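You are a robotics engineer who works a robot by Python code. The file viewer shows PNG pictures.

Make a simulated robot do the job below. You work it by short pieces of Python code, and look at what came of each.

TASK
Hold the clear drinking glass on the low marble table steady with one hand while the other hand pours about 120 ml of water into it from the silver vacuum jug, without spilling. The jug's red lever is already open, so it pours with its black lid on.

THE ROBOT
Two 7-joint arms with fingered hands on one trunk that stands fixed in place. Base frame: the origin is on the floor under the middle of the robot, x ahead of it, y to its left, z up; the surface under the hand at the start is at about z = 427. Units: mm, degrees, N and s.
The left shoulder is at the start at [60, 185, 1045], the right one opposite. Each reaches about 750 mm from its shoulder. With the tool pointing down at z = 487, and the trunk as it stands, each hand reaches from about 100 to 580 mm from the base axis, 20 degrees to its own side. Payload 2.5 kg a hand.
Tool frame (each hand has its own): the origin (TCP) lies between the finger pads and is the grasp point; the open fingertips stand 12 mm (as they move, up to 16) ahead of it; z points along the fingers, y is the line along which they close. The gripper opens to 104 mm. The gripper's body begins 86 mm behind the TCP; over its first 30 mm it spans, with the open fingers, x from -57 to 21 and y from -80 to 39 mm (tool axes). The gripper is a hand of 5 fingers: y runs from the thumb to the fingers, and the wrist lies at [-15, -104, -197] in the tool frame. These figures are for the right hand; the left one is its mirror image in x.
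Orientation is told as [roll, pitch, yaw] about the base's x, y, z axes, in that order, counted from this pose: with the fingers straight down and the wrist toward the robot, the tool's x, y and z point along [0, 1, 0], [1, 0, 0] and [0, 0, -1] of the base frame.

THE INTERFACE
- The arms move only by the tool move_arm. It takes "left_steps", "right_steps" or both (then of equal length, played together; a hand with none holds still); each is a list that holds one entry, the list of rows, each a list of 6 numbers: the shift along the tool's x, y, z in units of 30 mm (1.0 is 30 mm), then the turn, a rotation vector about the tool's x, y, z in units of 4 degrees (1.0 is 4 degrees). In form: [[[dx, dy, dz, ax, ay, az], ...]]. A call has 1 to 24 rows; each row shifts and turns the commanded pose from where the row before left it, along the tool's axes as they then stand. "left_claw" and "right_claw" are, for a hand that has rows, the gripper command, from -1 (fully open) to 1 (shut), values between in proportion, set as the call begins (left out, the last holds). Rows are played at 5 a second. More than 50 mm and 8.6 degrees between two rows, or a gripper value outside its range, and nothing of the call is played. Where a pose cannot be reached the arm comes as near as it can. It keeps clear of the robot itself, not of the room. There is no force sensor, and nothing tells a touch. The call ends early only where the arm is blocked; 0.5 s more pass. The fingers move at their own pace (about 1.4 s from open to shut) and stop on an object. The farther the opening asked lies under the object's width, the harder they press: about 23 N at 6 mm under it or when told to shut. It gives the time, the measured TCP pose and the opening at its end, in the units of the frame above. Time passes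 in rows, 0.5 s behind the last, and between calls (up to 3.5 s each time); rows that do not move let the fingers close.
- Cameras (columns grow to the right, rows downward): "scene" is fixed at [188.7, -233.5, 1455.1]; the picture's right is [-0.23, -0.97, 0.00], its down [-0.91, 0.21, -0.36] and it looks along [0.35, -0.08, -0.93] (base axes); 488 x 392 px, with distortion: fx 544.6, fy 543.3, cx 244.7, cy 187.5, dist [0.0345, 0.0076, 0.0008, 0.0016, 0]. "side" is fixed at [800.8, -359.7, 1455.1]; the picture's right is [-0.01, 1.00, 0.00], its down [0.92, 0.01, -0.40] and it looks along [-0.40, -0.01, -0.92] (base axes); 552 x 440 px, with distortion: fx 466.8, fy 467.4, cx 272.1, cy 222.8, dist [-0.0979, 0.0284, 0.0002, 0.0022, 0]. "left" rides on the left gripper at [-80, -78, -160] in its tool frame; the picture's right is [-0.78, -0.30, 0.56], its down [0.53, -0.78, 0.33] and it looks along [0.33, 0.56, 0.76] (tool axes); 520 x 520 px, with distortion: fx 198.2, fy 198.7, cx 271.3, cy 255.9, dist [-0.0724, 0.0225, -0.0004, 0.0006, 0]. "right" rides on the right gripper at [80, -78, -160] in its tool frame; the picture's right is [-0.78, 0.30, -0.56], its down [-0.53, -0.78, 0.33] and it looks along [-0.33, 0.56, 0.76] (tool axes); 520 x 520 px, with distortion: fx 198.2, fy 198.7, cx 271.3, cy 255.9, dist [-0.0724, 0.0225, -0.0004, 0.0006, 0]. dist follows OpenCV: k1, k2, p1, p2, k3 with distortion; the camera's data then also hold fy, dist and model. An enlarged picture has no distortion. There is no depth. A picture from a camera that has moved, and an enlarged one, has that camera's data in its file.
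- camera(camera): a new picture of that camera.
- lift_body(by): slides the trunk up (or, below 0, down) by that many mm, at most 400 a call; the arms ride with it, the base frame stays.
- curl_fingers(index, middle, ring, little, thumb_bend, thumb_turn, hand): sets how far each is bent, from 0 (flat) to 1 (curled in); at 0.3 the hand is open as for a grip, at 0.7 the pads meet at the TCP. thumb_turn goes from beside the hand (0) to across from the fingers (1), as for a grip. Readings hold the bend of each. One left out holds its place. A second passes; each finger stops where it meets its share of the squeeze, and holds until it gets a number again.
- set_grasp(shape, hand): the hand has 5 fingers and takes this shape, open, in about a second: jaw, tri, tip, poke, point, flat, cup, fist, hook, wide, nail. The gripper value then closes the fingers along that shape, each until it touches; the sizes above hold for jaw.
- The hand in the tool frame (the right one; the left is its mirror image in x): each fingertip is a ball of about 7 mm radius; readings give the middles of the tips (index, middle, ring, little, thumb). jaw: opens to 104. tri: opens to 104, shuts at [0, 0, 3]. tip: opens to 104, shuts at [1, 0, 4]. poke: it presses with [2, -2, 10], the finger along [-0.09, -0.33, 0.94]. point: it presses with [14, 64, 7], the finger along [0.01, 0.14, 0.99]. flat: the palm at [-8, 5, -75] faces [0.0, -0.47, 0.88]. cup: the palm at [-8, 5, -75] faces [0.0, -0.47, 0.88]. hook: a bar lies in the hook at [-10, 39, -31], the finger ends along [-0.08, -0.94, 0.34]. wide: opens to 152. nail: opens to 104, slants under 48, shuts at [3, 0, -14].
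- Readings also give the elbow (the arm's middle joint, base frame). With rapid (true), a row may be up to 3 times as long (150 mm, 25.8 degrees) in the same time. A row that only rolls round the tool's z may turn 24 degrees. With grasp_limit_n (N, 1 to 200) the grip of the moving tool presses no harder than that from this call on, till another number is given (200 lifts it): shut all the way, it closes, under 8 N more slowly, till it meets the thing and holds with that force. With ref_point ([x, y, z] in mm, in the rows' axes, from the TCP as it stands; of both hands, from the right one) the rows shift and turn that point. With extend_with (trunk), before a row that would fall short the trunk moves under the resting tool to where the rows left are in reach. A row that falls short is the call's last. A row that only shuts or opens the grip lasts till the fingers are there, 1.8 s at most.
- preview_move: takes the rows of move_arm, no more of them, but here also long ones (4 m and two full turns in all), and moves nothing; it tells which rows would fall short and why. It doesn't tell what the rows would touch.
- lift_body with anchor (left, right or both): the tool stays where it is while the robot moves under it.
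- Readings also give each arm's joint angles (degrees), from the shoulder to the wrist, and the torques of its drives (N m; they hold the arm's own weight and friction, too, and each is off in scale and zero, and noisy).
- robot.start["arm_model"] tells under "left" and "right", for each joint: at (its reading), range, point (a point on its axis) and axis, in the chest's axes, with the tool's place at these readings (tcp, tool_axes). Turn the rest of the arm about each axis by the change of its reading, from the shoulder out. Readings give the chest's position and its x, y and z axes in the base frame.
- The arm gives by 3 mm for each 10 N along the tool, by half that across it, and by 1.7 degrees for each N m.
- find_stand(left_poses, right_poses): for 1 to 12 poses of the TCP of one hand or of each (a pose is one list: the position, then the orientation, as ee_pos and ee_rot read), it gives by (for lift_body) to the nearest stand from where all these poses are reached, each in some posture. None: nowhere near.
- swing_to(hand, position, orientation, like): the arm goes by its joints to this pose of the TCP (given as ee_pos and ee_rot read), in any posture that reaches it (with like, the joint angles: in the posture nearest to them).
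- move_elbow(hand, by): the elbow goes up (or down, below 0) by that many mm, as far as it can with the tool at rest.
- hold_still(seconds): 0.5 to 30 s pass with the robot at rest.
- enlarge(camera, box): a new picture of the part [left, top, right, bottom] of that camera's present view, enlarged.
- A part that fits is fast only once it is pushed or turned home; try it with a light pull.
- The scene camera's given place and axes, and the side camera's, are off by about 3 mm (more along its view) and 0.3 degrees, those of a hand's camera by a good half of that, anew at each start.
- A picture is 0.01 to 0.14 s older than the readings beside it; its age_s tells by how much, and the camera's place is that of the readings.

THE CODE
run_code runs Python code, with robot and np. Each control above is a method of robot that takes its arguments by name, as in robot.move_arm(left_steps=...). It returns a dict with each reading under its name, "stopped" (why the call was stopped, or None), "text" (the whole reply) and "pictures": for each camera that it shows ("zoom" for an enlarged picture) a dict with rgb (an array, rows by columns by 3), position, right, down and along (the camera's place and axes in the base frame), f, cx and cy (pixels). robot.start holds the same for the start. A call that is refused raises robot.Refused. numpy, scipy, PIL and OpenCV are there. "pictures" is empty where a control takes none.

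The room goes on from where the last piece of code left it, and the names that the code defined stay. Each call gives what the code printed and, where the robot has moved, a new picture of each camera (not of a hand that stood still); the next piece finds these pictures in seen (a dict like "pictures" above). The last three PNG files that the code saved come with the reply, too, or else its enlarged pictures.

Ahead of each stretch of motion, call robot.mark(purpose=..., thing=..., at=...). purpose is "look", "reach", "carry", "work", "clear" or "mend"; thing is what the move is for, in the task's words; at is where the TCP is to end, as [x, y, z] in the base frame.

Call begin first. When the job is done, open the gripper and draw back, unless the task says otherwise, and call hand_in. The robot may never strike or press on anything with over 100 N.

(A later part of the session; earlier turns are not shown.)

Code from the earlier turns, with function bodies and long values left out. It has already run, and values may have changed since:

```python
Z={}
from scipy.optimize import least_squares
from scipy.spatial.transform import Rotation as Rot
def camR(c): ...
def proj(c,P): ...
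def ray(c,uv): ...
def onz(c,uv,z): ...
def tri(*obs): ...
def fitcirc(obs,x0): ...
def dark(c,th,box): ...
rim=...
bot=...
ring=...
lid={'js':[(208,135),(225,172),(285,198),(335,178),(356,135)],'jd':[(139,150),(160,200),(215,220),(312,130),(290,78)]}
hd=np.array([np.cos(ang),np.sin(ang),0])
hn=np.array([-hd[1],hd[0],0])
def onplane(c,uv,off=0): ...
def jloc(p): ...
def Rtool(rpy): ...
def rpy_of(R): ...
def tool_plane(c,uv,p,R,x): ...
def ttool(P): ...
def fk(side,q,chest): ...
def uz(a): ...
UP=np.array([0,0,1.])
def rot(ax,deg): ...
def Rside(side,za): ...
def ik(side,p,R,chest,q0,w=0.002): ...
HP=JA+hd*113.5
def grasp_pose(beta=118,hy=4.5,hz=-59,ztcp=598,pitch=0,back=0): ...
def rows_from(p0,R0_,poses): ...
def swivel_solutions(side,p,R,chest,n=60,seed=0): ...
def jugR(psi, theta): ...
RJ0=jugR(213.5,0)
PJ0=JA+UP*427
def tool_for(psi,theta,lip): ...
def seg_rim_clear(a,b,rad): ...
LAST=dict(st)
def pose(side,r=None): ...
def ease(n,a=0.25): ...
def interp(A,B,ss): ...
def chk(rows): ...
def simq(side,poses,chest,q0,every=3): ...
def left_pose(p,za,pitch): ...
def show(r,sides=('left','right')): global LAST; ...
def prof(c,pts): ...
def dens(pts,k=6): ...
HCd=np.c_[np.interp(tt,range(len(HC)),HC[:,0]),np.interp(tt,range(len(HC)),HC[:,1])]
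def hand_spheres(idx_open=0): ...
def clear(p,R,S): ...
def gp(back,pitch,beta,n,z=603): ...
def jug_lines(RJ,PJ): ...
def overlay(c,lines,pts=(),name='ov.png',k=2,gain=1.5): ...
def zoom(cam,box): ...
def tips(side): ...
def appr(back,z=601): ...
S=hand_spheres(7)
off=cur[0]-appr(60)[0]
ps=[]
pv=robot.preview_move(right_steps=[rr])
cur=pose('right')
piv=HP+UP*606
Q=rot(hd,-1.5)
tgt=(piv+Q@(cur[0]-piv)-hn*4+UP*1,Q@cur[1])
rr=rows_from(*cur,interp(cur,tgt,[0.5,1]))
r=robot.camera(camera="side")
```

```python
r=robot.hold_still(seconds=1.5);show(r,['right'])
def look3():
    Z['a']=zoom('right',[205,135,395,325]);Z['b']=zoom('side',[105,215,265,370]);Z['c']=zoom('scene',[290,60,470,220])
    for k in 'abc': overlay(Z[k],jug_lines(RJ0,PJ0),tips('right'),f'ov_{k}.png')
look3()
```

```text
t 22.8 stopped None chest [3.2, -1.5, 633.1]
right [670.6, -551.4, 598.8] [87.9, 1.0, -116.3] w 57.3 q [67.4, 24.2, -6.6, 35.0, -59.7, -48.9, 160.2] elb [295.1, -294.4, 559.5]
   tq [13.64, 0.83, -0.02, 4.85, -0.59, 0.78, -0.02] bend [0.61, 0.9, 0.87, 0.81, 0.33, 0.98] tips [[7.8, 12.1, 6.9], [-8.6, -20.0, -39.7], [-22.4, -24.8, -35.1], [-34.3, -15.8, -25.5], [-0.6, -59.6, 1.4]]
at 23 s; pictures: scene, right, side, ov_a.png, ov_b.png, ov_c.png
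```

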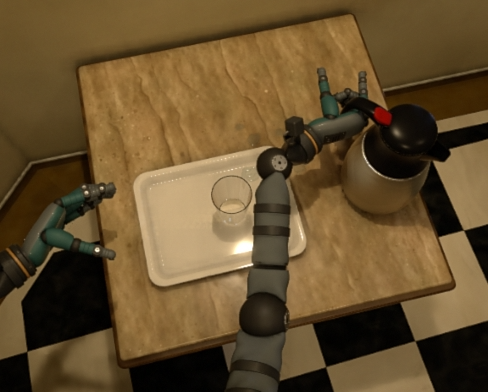

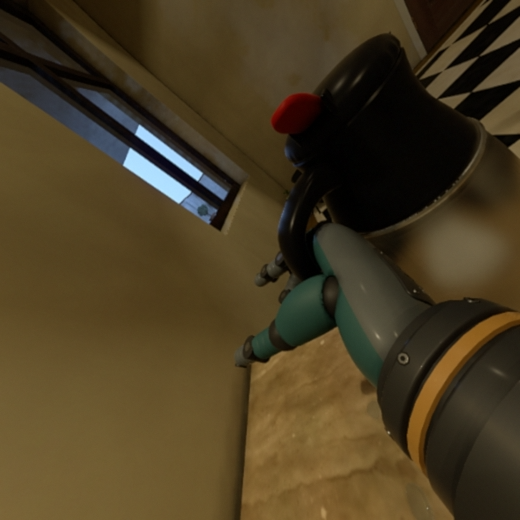

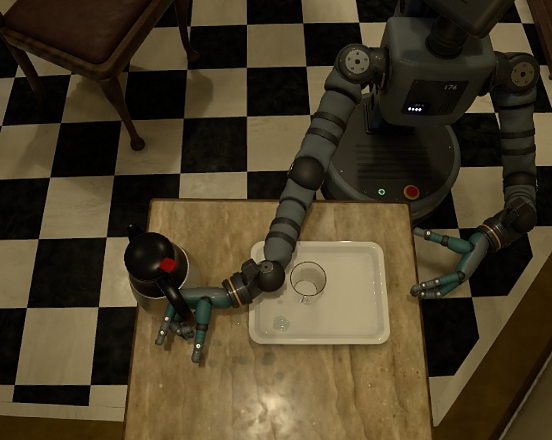

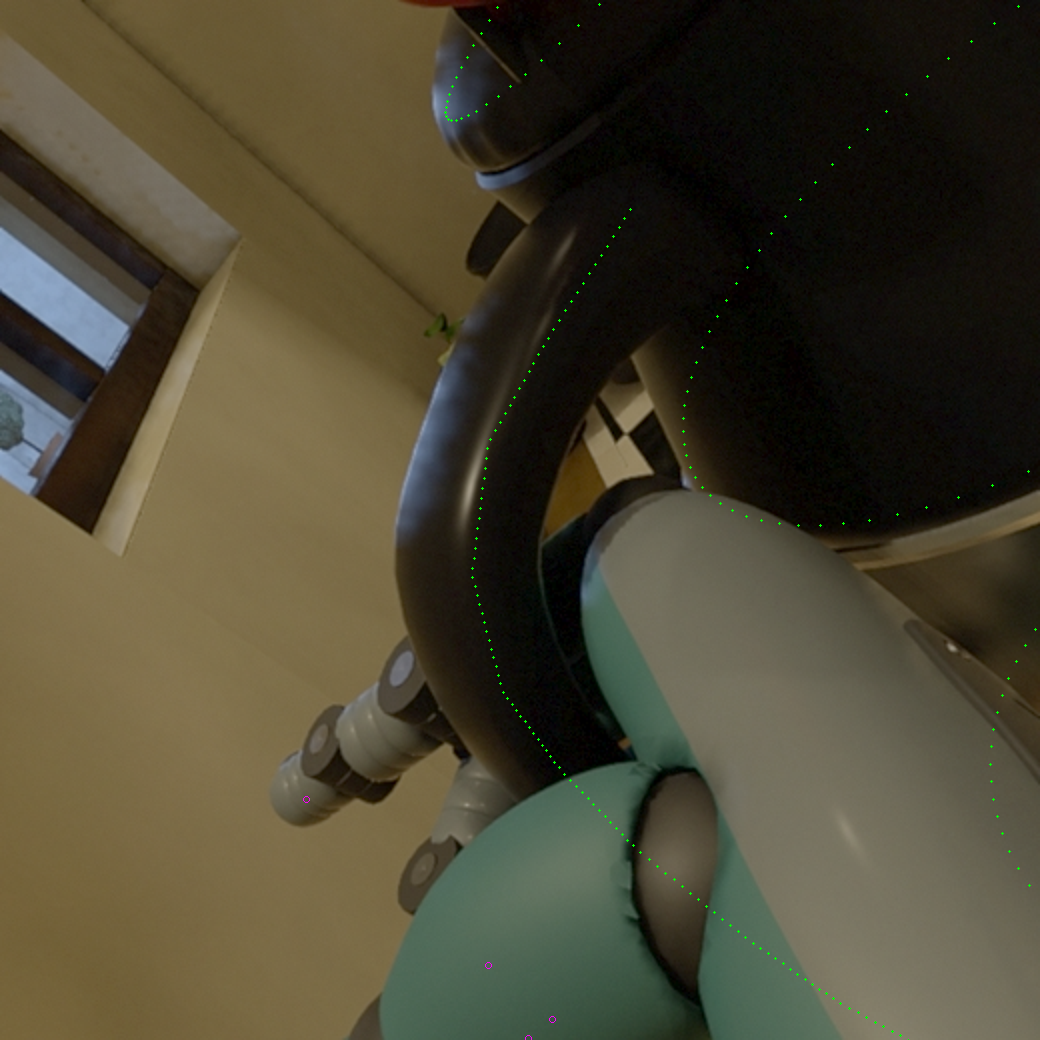

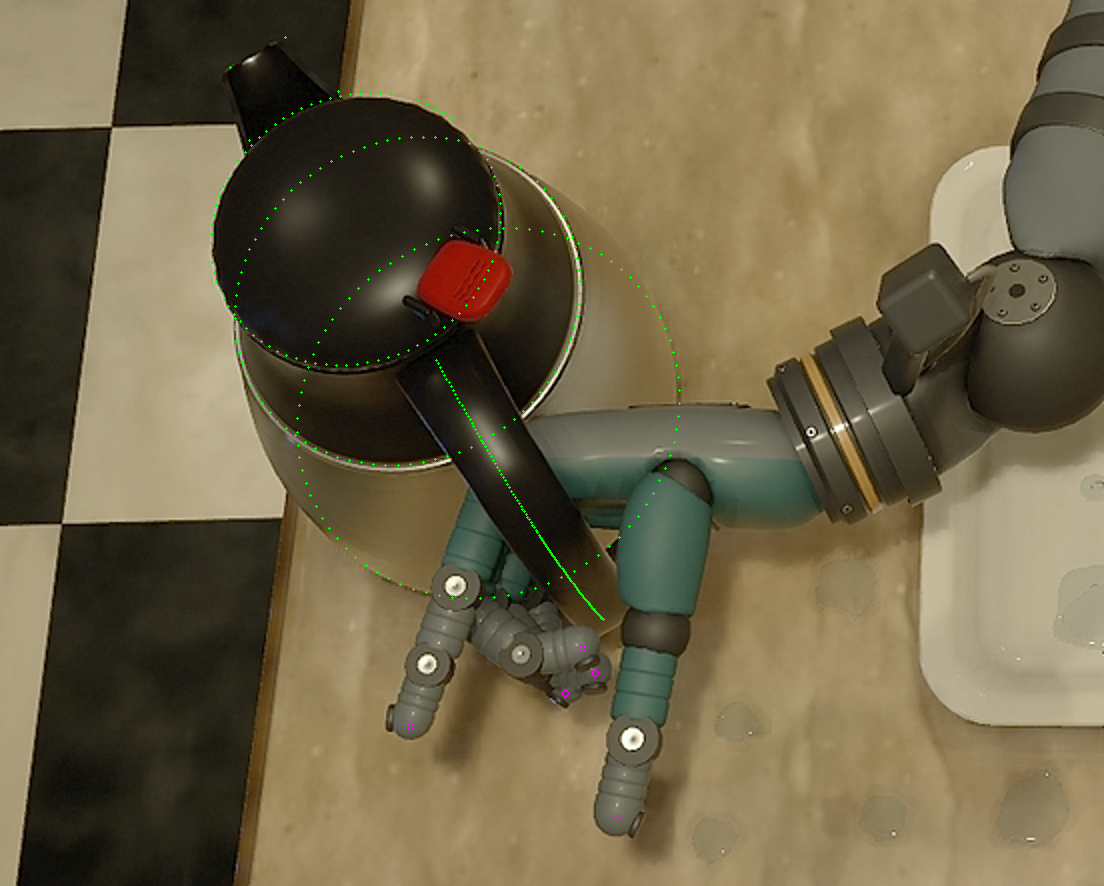

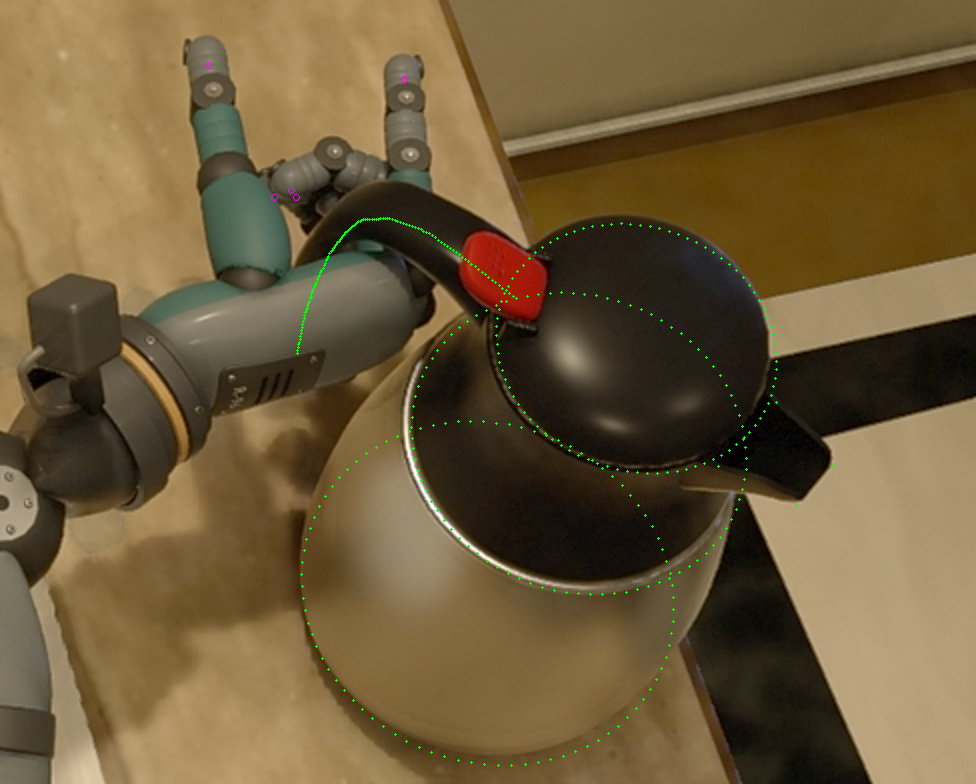

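```python
cur=pose('right')
piv=HP+UP*606
Q=rot(hn,3)   # slight lean back of the jug
print('spout dir after',Q@(-hd)*100)
tgt=(piv+Q@(cur[0]-piv)+UP*25,Q@cur[1])
rr=rows_from(*cur,interp(cur,tgt,ease(7)))
pv=robot.preview_move(right_steps=[rr]);print(pv['text'])
robot.mark(purpose="carry",thing="silver vacuum jug",at=[300,-250,690])
r=robot.move_arm(right_steps=[rr]);show(r,['right']);print(tgt[0],rpy_of(tgt[1]))
Z['a']=zoom('left',[300,225,420,345]);Z['b']=zoom('side',[95,205,265,370]);Z['c']=zoom('scene',[290,60,470,220])
for k in 'abc': overlay(Z[k],jug_lines(RJ0,PJ0),tips('right'),f'ov_{k}.png')
```

```text
spout dir after [-83.3 -55.1   5.2]
every row is in reach
right fingertips at the last pose, as now bent (base frame): [[672.0, -566.0, 631.0], [644.0, -516.0, 616.0], [648.0, -514.0, 602.0], [652.0, -526.0, 591.0], [699.0, -499.0, 622.0]]
t 24.7 stopped None chest [3.1, -1.7, 633.2]
right [669.5, -550.2, 623.4] [87.9, -0.4, -116.0] w 55.8 q [68.8, 24.3, -6.0, 37.7, -58.1, -49.7, 154.7] elb [296.6, -295.2, 562.3]
   tq [19.22, 2.41, -0.79, 7.58, -2.46, 1.15, -0.8] bend [0.61, 0.97, 0.96, 0.83, 0.33, 0.98] tips [[8.5, 10.8, 5.7], [-9.7, -10.5, -54.0], [-23.8, -16.0, -57.5], [-29.8, -21.6, -30.3], [-0.6, -59.6, 1.4]]
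[ 670.3 -551.6  622.3] [  86.4   -1.6 -116.3]
at 25 s; pictures: scene, right, side, ov_a.png, ov_b.png, ov_c.png
```

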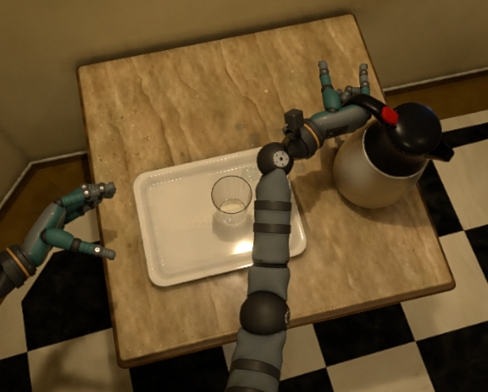

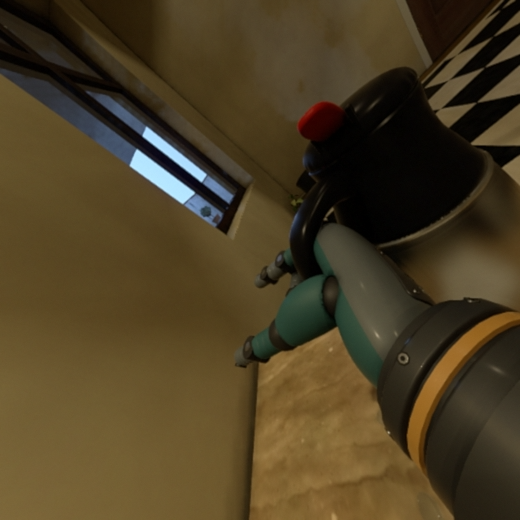

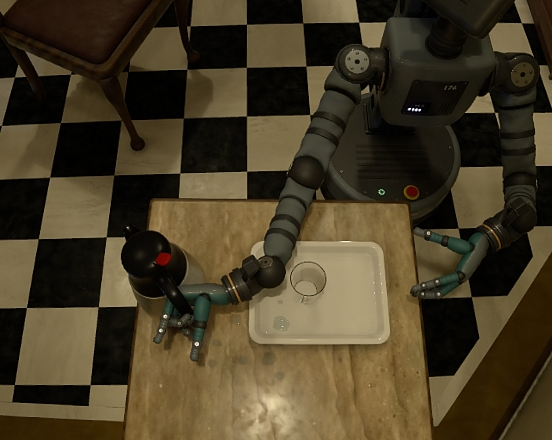

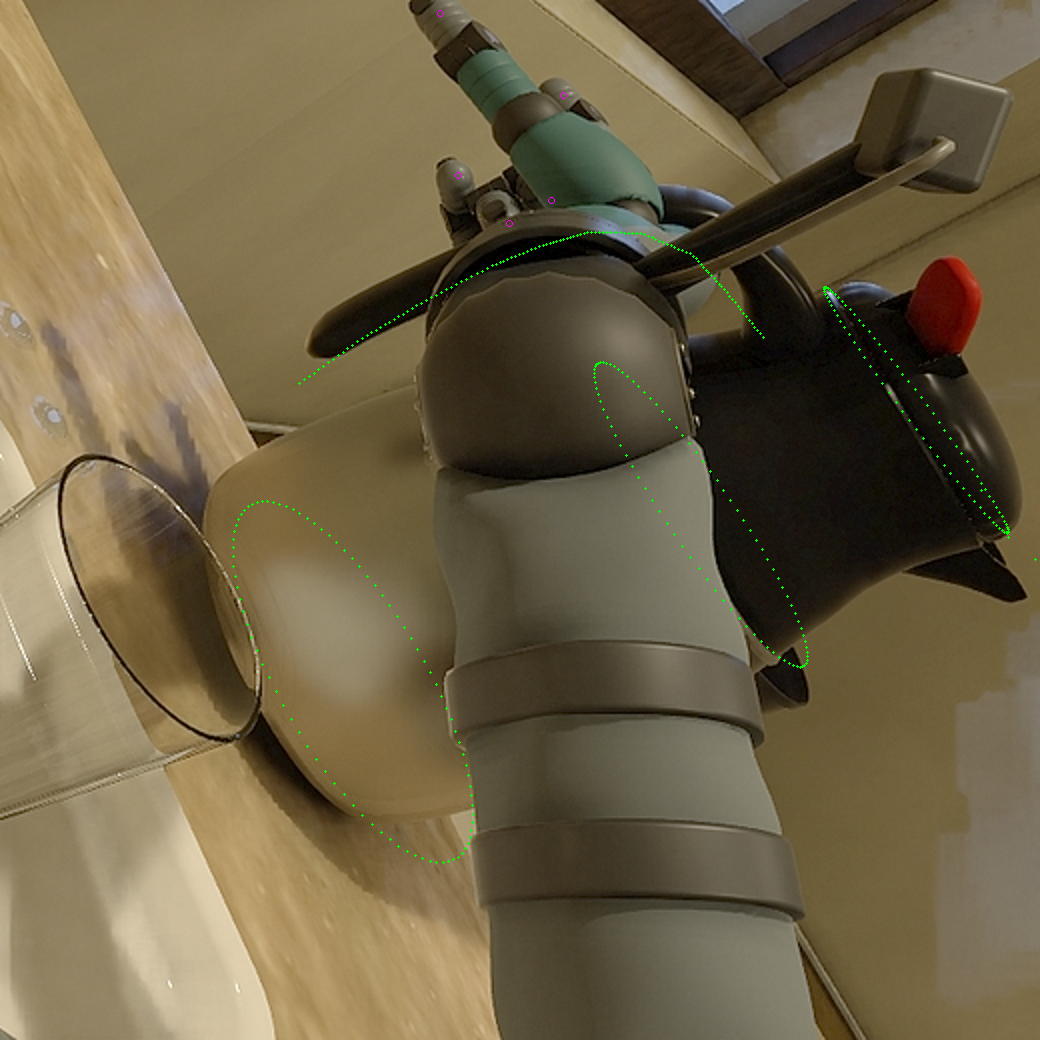

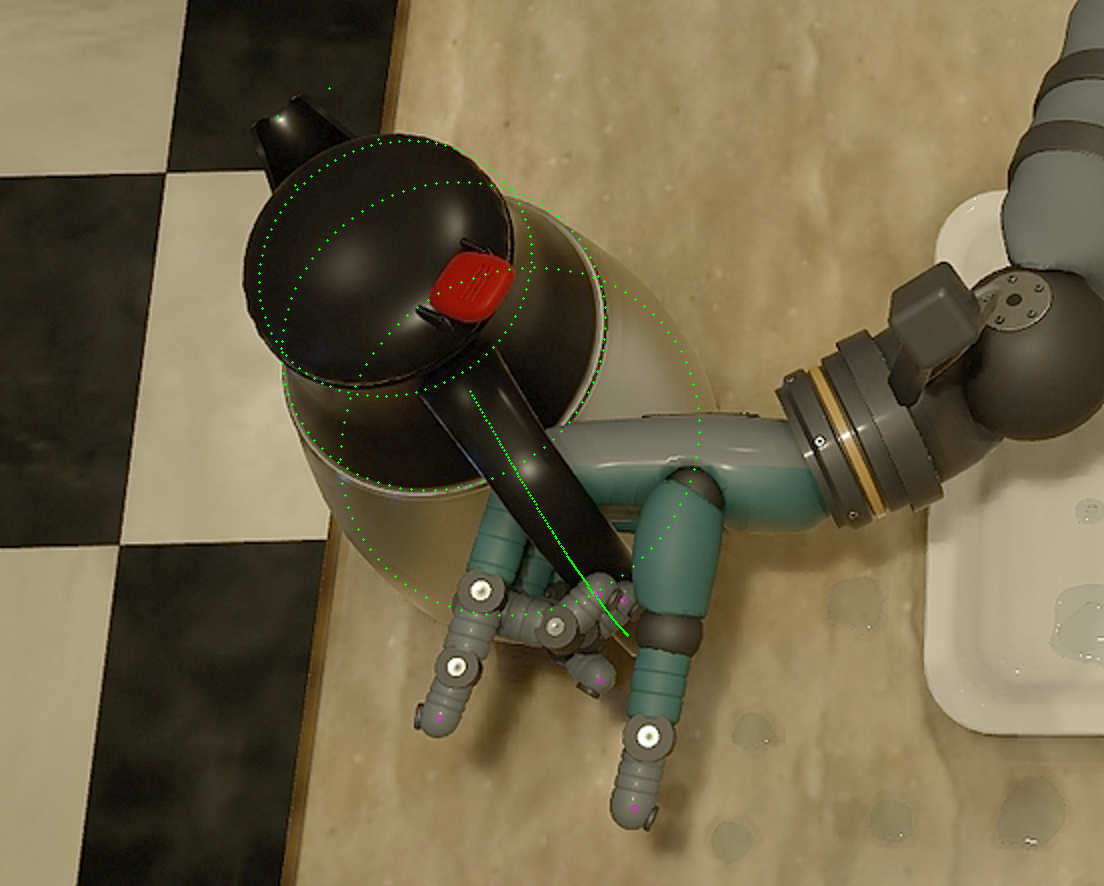

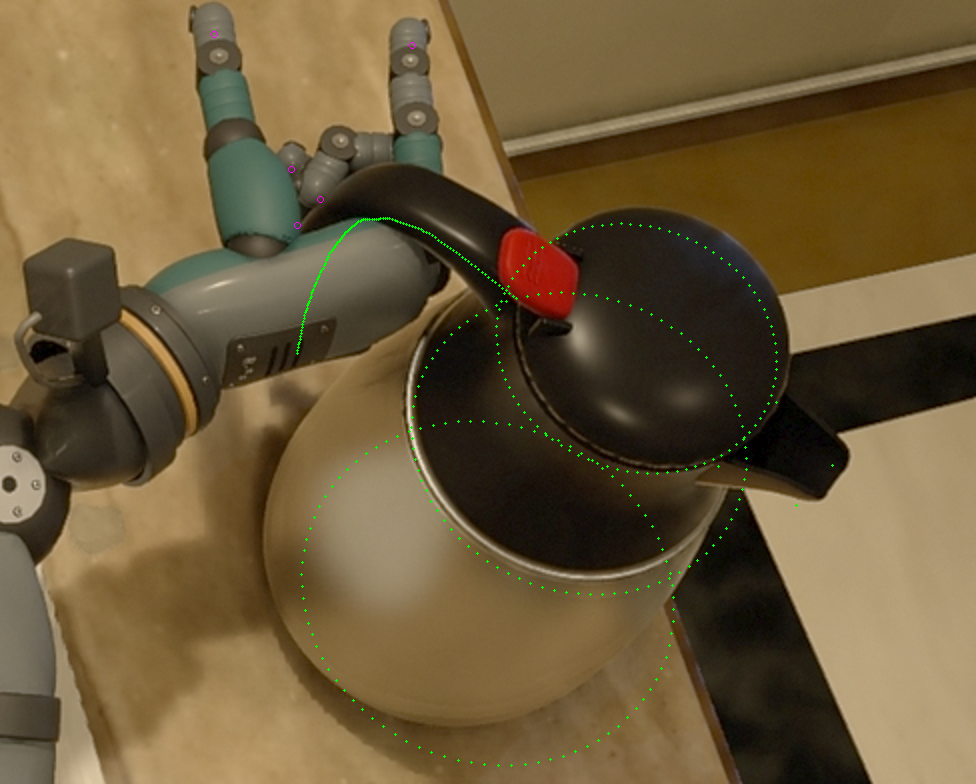

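```python
def fixc(c):
    c=dict(c)
    if abs(c['position'][0]-188.7)<0.1 and abs(c['position'][2]-1455.1)<0.1 and not c.get('fixed'):
        k=c['f']/544.6;c['cx']-=0.37*k;c['cy']-=1.56*k;c['fixed']=True
    return c
for k in Z: Z[k]=fixc(Z[k])
def zoom(cam,box): return fixc(robot.enlarge(camera=cam,box=[int(b) for b in box])["pictures"]["zoom"])
for ks in (['gs','gd'],['gs','gl'],['gd','gl']): print(ks,fitcirc([(Z[k],rim[k]) for k in ks],[500,-300,520,35]))
print(fitcirc([(Z[k],bot[k]) for k in bot],[500,-300,450,25]))
rg=fitcirc([(Z[k],ring[k]) for k in ring],[525,-586,610,60]);print('ring',rg)
ld=fitcirc([(Z[k],lid[k]) for k in lid],[525,-586,650,45]);print('lid',ld)
W={'lever':tri((Z['js'],(216,95)),(Z['jd'],(287,168)))[0],'sL':tri((Z['ss'],(350,316)),(Z['sd'],(216,60)))[0],'sR':tri((Z['ss'],(390,261)),(Z['sd'],(160,92)))[0],
   'htip':tri((Z['hs'],(81,287)),(Z['p2'],(77,201)),(Z['hd'],(352,372)))[0]}
print(W)
JA2=np.r_[(rg[0][:2]+ld[0][:2])/2,427];RJ0=jugR(213.5,0);PJ0=JA2
M={k:RJ0.T@(v-PJ0) for k,v in W.items()};print(JA2,M)
RING=(rg[0][3],rg[0][2]-427);LID=(ld[0][3],ld[0][2]-427)
def jug_lines(RJ,PJ):
    L=[];a=np.linspace(0,2*np.pi,90)
    for r_,z in (RING,LID,(75.6,19.5)):
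        L.append(np.c_[r_*np.cos(a),r_*np.sin(a),np.full(90,z)])
    L.append(np.c_[-HCd[:,0],np.zeros(len(HCd)),HCd[:,1]-429])
    L.append(np.array([M['sL'],M['sR'],M['lever'],M['htip']]))
    return [l@RJ.T+PJ for l in L]
def fit_jug(obs,RJ,PJ):
    a=np.linspace(0,2*np.pi,720)
    C={'ring':np.c_[RING[0]*np.cos(a),RING[0]*np.sin(a),np.full(720,RING[1])],'lid':np.c_[LID[0]*np.cos(a),LID[0]*np.sin(a),np.full(720,LID[1])]}
    c0=np.array([0,0,170.])
    def un(x):
        R=Rot.from_rotvec(x[3:]/150).as_matrix()@RJ;return R,PJ+RJ@c0+x[:3]-R@c0
    def res(x):
        R,P=un(x);r=[]
        for c,nm,uv in obs:
            s=((P+R@c0-c['position'])@c['along'])/c['f']
            if nm in C:
                q=proj(c,C[nm]@R.T+P)
                for u in uv:
                    i=np.argmin(np.linalg.norm(q-u,axis=1));t=q[(i+2)%719]-q[i-2];t/=np.linalg.norm(t)+1e-9
                    r.append(((u[0]-q[i,0])*t[1]-(u[1]-q[i,1])*t[0])*s)
            else: r+=list((proj(c,R@M[nm]+P)[0]-uv)*s)
        return np.array(r)
    s=least_squares(res,np.zeros(6),loss='soft_l1',diff_step=None,x_scale=1.0);R,P=un(s.x);return R,P,np.abs(s.fun).mean()
def jinfo(R,P):
    e=Rot.from_matrix(R).as_euler('ZYX',degrees=True);a=np.linspace(0,2*np.pi,72)
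    b=np.c_[69*np.cos(a),69*np.sin(a),0*a]@R.T+P
    print('jug yaw,tilt,roll',e,'base',P,'lowest',b[np.argmin(b[:,2])],'lip',R@((M['sL']+M['sR'])/2)+P)
h=lambda L:np.array(L,float)/2
obs=[(Z['b'],'lever',h((471,287))),(Z['c'],'lever',h((539,274))),(Z['a'],'lever',h((946,305))),(Z['b'],'sL',h((299,95))),(Z['b'],'sR',h((251,124))),(Z['c'],'sL',h((822,499))),(Z['c'],'sR',h((850,453))),(Z['a'],'htip',h((310,349))),
 (Z['b'],'ring',h([(604,320),(590,255),(585,390),(420,494),(340,465),(295,410)])),(Z['c'],'ring',h([(409,400),(430,480),(490,548),(590,577),(670,557),(432,325)]))]
RJ,PJ,e=fit_jug(obs,RJ0,PJ0);print(e);jinfo(RJ,PJ)
for k in 'abc': overlay(Z[k],jug_lines(RJ,PJ),tips('right'),f'ov_{k}.png')
```

```text
['gs', 'gd'] (array([ 525. , -289.3,  536.5,   36.2]), np.float64(0.32907482474766436))
['gs', 'gl'] (array([ 525. , -289. ,  536.6,   36.1]), np.float64(0.2719377260954501))
['gd', 'gl'] (array([ 525.1, -289.4,  536.4,   36.2]), np.float64(0.3448109238588974))
(array([ 525.6, -289.6,  440.1,   25.9]), np.float64(0.44320719252442486))
ring (array([ 522.3, -587.1,  589. ,   59.8]), np.float64(0.964806196690167))
lid (array([ 523.6, -587. ,  659.1,   46.5]), np.float64(0.7454551630554461))
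{'lever': array([ 547.1, -547.3,  679.2]), 'sL': array([ 455.4, -622.3,  656.1]), 'sR': array([ 467.6, -637.8,  658. ]), 'htip': array([ 616.9, -523.7,  500.6])}
[ 523.  -587.1  427. ] {'lever': array([-42. , -19.8, 252.2]), 'sL': array([ 75.8,  -7.9, 229.1]), 'sR': array([ 74.2,  11.8, 231. ]), 'htip': array([-113.3,   -1. ,   73.6])}
0.4553423579209312
jug yaw,tilt,roll [-142.6    6.6   -2.1] base [ 537.2 -569.1  434.1] lowest [ 495.7 -623.7  425.8] lip [ 463.3 -638.5  653.8]
at 25 s; pictures: ov_a.png, ov_b.png, ov_c.png
```

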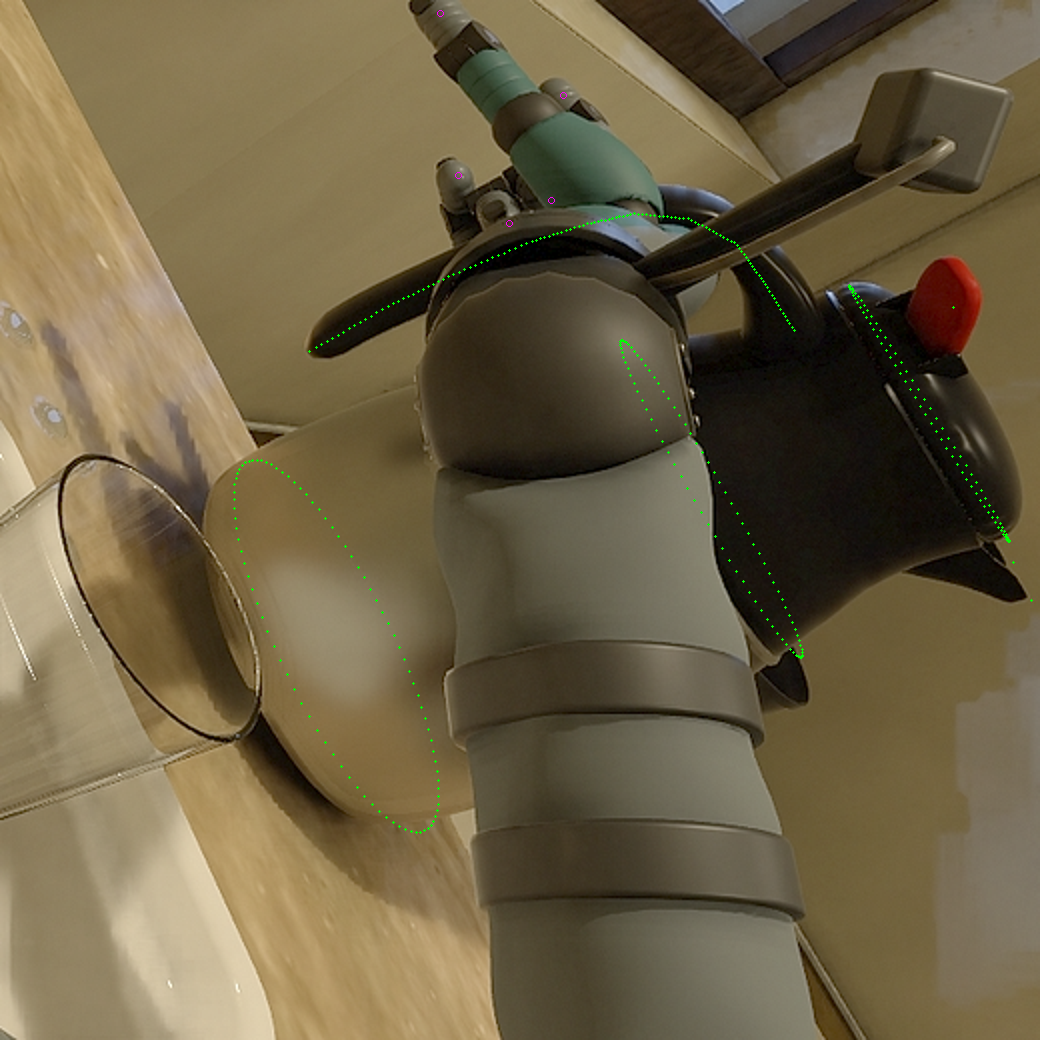

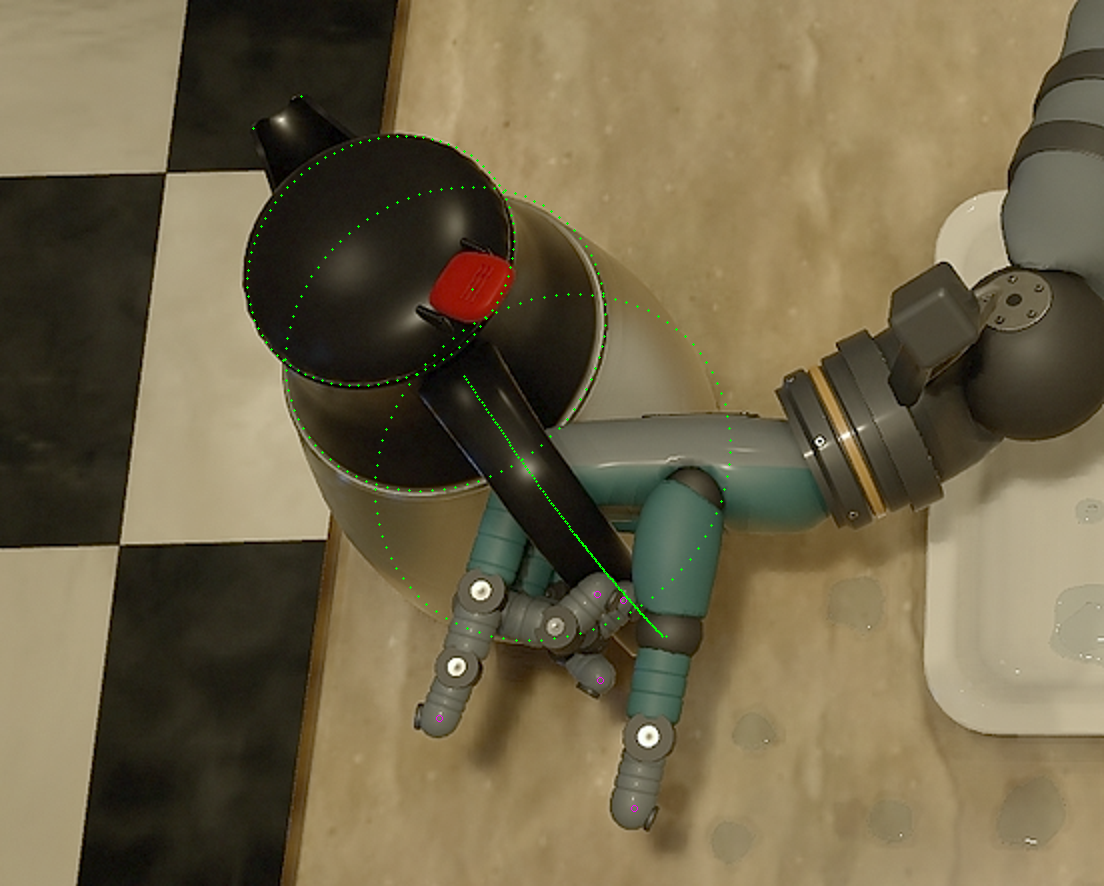

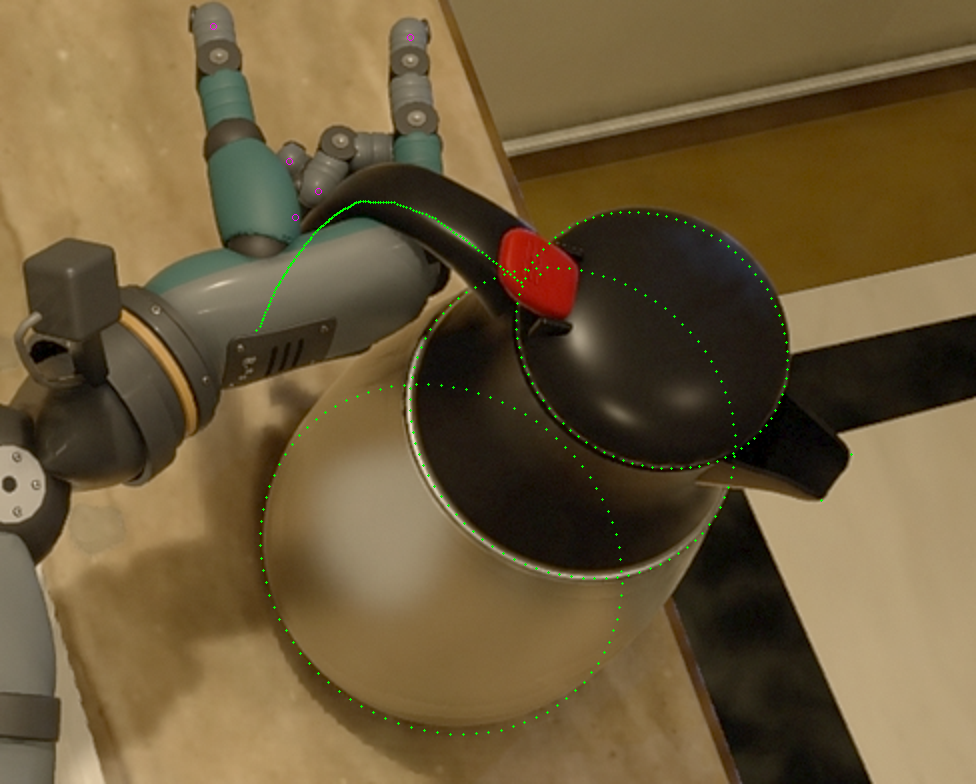

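```python
cur=pose('right')
piv=HP+UP*630
Q=rot(RJ[:,1],-5)
tgt=(piv+Q@(cur[0]-piv)+UP*22+hd*0+np.array([-3,4,0]),Q@cur[1])
rr=rows_from(*cur,interp(cur,tgt,ease(7)))
TR1=RJ.T@cur[1];TP1=RJ.T@(cur[0]-PJ)
r=robot.move_arm(right_steps=[rr]);show(r,['right']);print(tgt[0],rpy_of(tgt[1]))
def jug_pred(TR,TP):
    p,R=pose('right');RJ=R@TR.T;return RJ,p-RJ@TP
RJp,PJp=jug_pred(TR1,TP1);jinfo(RJp,PJp)
Z['a']=zoom('left',[300,225,420,345]);Z['b']=zoom('side',[95,205,265,370]);Z['c']=zoom('scene',[290,50,470,210])
for k in 'abc': overlay(Z[k],jug_lines(RJp,PJp),tips('right'),f'ov_{k}.png')
```

```text
t 27.0 stopped None chest [3.4, -2.0, 633.2]
right [666.8, -546.8, 642.7] [84.2, -5.3, -115.8] w 54.6 q [69.3, 24.5, -5.5, 42.1, -55.2, -51.9, 143.0] elb [296.4, -292.9, 567.4]
   tq [19.74, 3.78, -1.16, 8.53, -3.11, 1.65, -1.52] bend [0.62, 0.98, 0.96, 0.83, 0.33, 0.98] tips [[7.8, 9.3, 6.4], [-10.4, -12.0, -54.3], [-24.9, -17.1, -55.6], [-30.0, -20.5, -30.3], [0.6, -59.6, 2.0]]
[ 666.1 -546.4  643.2] [  85.7   -4.9 -115.7]
jug yaw,tilt,roll [-142.6    0.5   -3.2] base [ 517.1 -574.6  468. ] lowest [ 550.  -635.2  464.1] lip [ 464.7 -633.1  696.8]
at 27 s; pictures: scene, right, side, ov_a.png, ov_b.png, ov_c.png
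```

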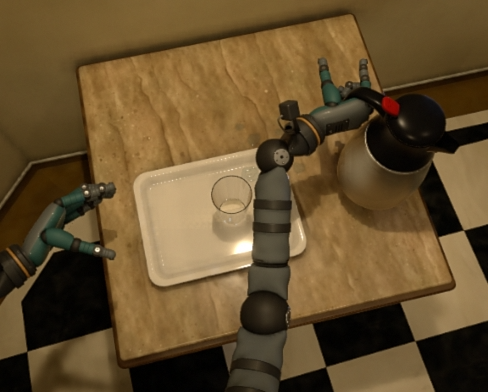

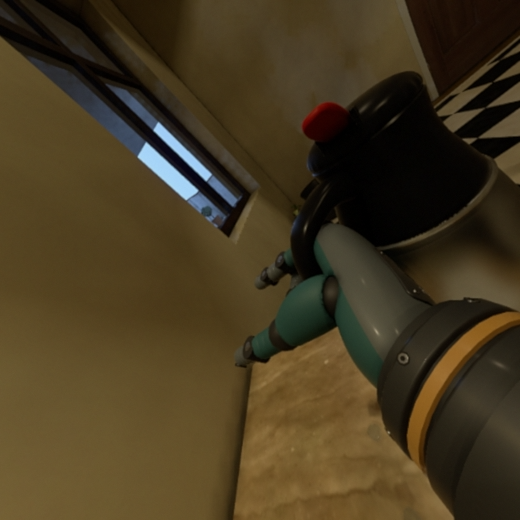

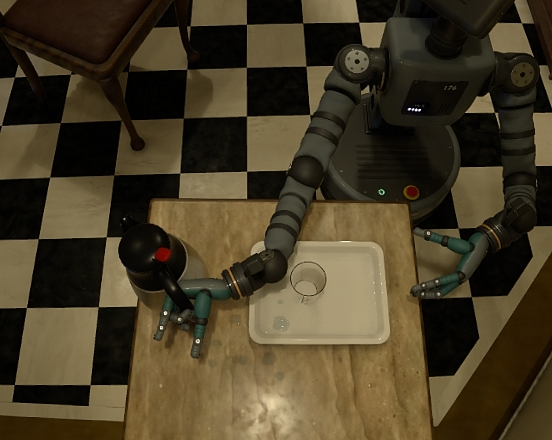

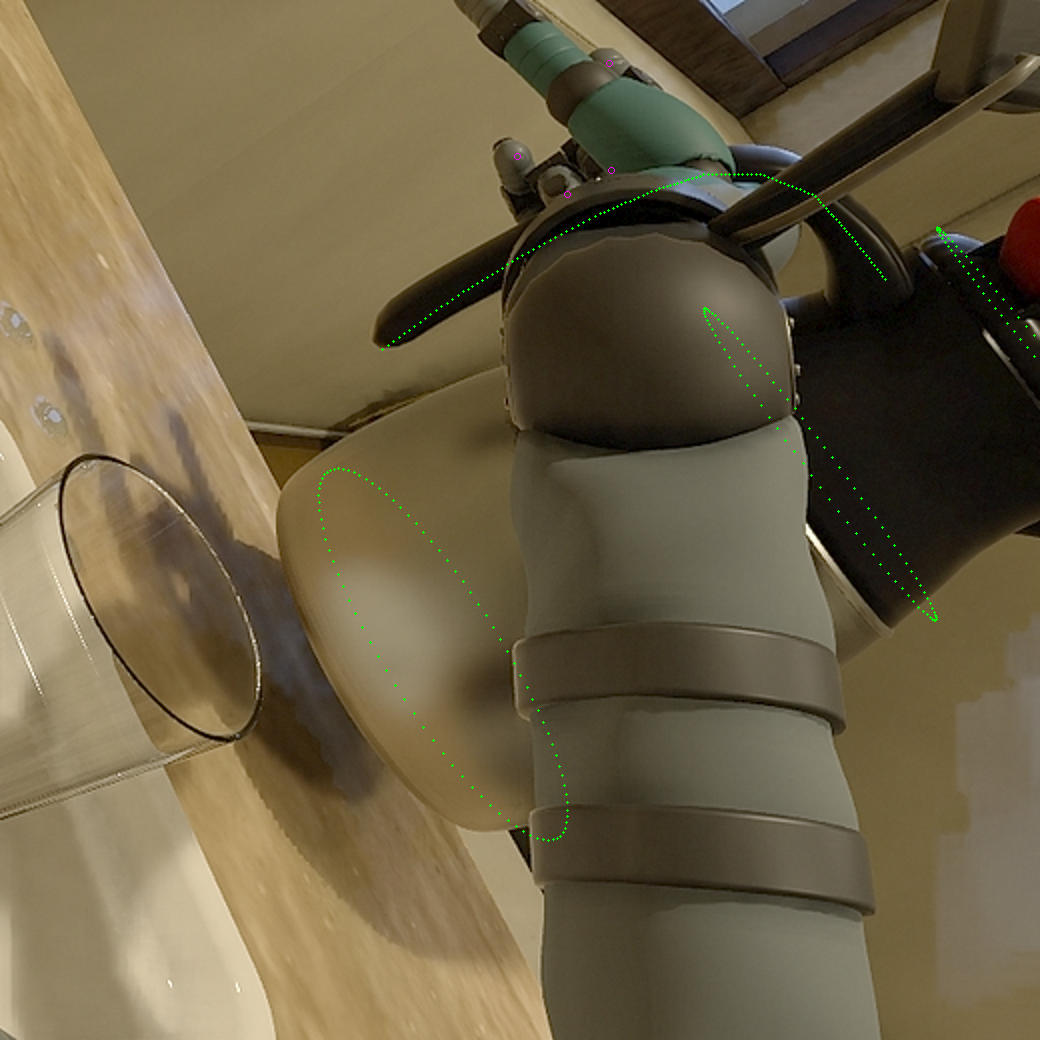

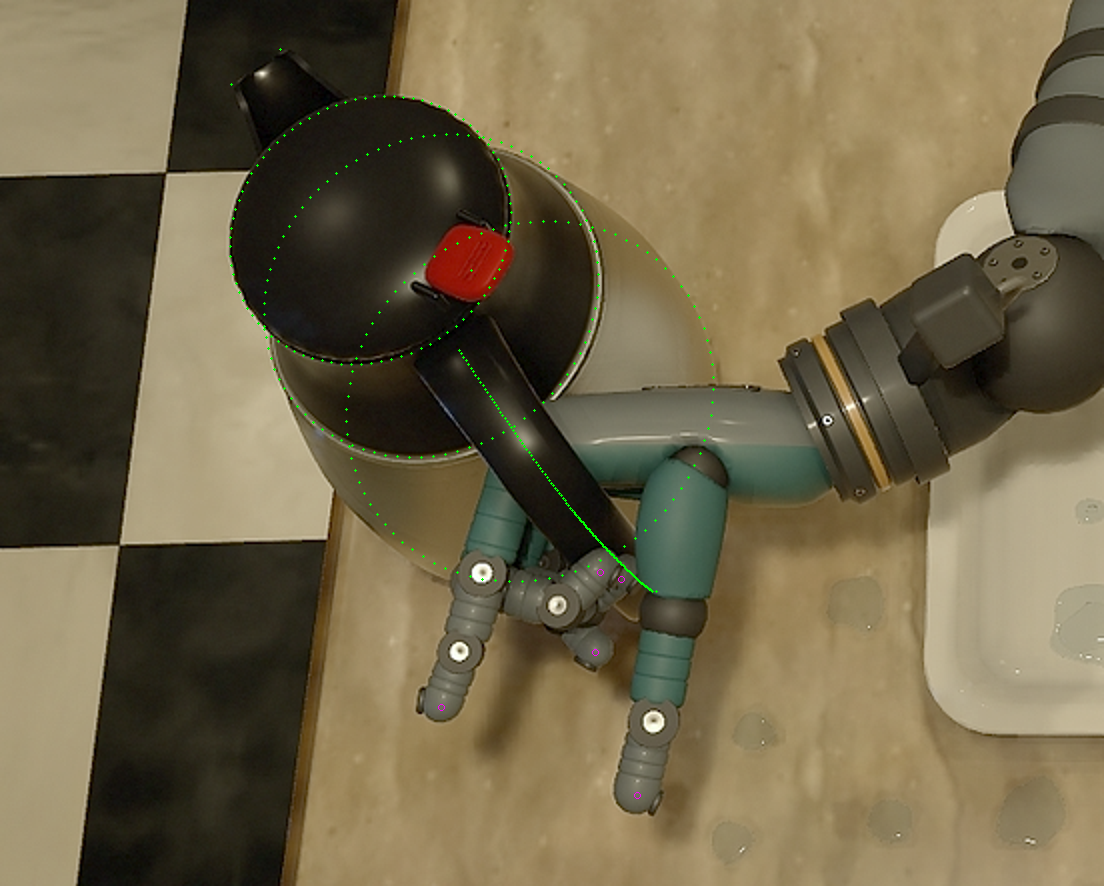

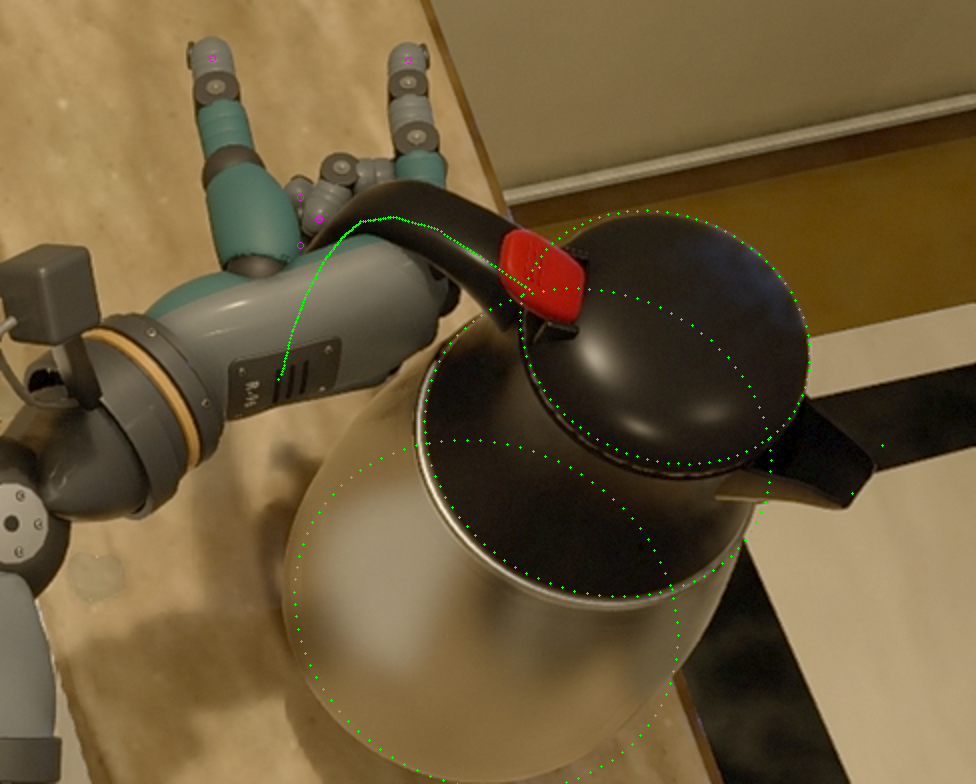

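```python
obs=[(Z['b'],'lever',h((469,263))),(Z['c'],'lever',h((543,275))),(Z['b'],'sL',h((288,51))),(Z['b'],'sR',h((235,87))),(Z['c'],'sL',h((846,508))),(Z['c'],'sR',h((875,465))),(Z['a'],'htip',h((376,341))),
 (Z['b'],'ring',h([(599,280),(580,205),(580,360),(420,460),(330,433),(285,385)])),(Z['c'],'ring',h([(420,430),(440,505),(500,570),(610,604),(700,581),(440,355)])),(Z['a'],'ring',h([(815,535),(850,590),(887,633)]))]
RJ,PJ,e=fit_jug(obs,RJp,PJp);print(e);jinfo(RJ,PJ)
cur=pose('right');TR=RJ.T@cur[1];TP=RJ.T@(cur[0]-PJ);print(TR*100,TP)
Z['r']=zoom('right',[270,50,520,300]);overlay(Z['r'],jug_lines(RJ,PJ),tips('right'),'ov_r.png')
LIP=(M['sL']+M['sR'])/2;LIP[1]=0;print(LIP)
def tool_for(psi,theta,lip,roll=0):
    RJ=jugR(psi,theta)@rot([1,0,0],roll);pj=np.array(lip)-RJ@LIP
    return pj+RJ@TP,RJ@TR
GL=np.array([525.2,-289.3,0]);ch=np.array(LAST['chest position'])
for psi in (-15,-5,5):
    q=np.array([10,45,30,100,130,-95,35.])
    for th,zl in ((0,700),(30,650),(45,610),(60,560),(75,550),(90,550)):
        p,R=tool_for(psi,th,GL-uz(psi)*17+UP*zl)
        q,e=ik('right',p,R,ch,q,w=0.02)
        pts=fk('right',q,ch)[2];print(psi,th,p,q,round(e,1),'elb',pts[3],'wr',pts[5])
```

```text
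0.9551727583730631
jug yaw,tilt,roll [-142.5    3.2   -2.3] base [ 525.  -572.1  460.6] lowest [ 504.9 -637.9  455.9] lip [ 462.  -634.3  685.8]
[[-18.3  88.3 -43.3]
 [  1.   44.2  89.7]
 [ 98.3  16.   -9. ]] [-138.    59.2  177. ]
[ 75.   0. 230.]
-15 0 [ 318.3 -172.6  647. ] [  6.7  37.8  37.  124.3 120.3 -77.   46.5] 0.0 elb [ 102.  -359.9  431.3] wr [ 256.6 -387.3  633.2]
-15 30 [ 320.3 -173.1  710.6] [  8.7  56.2  35.7 123.2 128.4 -69.8  81.6] 0.0 elb [  99.6 -415.6  497.7] wr [ 252.4 -386.1  700.6]
-15 45 [ 342.4 -179.1  723.1] [ 11.3  64.2  29.3 117.6 133.3 -67.6  91.6] 0.0 elb [ 100.5 -432.1  531.2] wr [ 272.4 -391.5  716.2]
-15 60 [ 376.9 -188.3  718. ] [ 18.4  69.9  16.  109.7 138.1 -67.2  97.5] 0.0 elb [ 107.9 -440.1  557.1] wr [ 305.5 -400.4  714.6]
-15 75 [ 421.4 -200.2  742. ] [ 47.3  64.3  -5.3  95.5 133.2 -76.9 114.4] 0.0 elb [ 162.8 -427.1  568.3] wr [ 349.6 -412.2  742.3]
-15 90 [ 472.9 -214.   763. ] [ 67.9  55.2 -17.6  76.3 127.9 -87.9 126.7] 0.0 elb [ 216.6 -402.8  592.1] wr [ 401.7 -426.1  767. ]
-5 0 [ 301.2 -210.3  647. ] [  9.9  42.2  36.6 111.5 131.8 -88.2  39.4] 0.0 elb [ 111.1 -375.1  447.8] wr [ 277.7 -432.4  633.2]
-5 30 [ 303.2 -210.5  710.6] [ 10.1  59.6  34.2 110.5 141.2 -81.4  70.3] 0.0 elb [ 100.7 -423.3  512.2] wr [ 273.4 -432.   700.7]
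-5 45 [ 326.  -212.5  723.1] [ 13.2  68.3  25.6 105.3 146.3 -79.3  79. ] 0.0 elb [ 100.6 -438.7  548.9] wr [ 294.  -433.8  716.2]
-5 60 [ 361.6 -215.6  718. ] [ 27.4  71.    7.   97.8 147.2 -80.9  88.1] 0.0 elb [ 119.  -440.7  567.4] wr [ 328.2 -436.8  714.6]
-5 75 [ 407.5 -219.6  742. ] [ 55.3  62.1 -11.2  83.7 139.3 -90.4 107.3] 0.0 elb [ 179.8 -421.5  576.7] wr [ 373.7 -440.8  742.4]
-5 90 [ 460.6 -224.3  763. ] [  75.4   51.9  -22.4   63.1  132.4 -100.6  119.7] 0.0 elb [ 233.7 -392.3  608.7] wr [ 427.3 -445.5  767. ]
5 0 [ 290.9 -250.4  647. ] [  16.5   46.9   31.9   96.9  139.9 -100.6   34.2] 0.0 elb [ 128.6 -389.3  469.6] wr [ 306.3 -473.2  633.2]
5 30 [ 292.9 -250.2  710.6] [ 17.9  63.6  25.5  95.8 149.9 -94.8  62.1] 0.0 elb [ 113.7 -430.5  533. ] wr [ 302.  -473.6  700.7]
5 45 [ 315.7 -248.2  723.1] [ 27.1  69.6  12.   91.  152.8 -94.4  72.4] 0.0 elb [ 120.5 -439.2  562.8] wr [ 322.6 -471.8  716.2]
5 60 [ 351.3 -245.1  718. ] [ 42.7  66.3  -3.1  83.8 148.5 -98.2  85.6] 0.0 elb [ 151.1 -431.4  567.2] wr [ 356.8 -468.8  714.6]
5 75 [ 397.2 -241.1  742. ] [  64.9   57.5  -16.3   69.6  141.3 -105.7  102.9] 0.0 elb [ 205.9 -409.2  588.2] wr [ 402.3 -464.8  742.4]
5 90 [ 450.3 -236.5  763. ] [  87.    49.1  -36.3   45.9  139.7 -113.   110.4] 0.0 elb [ 248.1 -381.   640.8] wr [ 455.9 -460.1  767. ]
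at 27 s; pictures: ov_r.png
```

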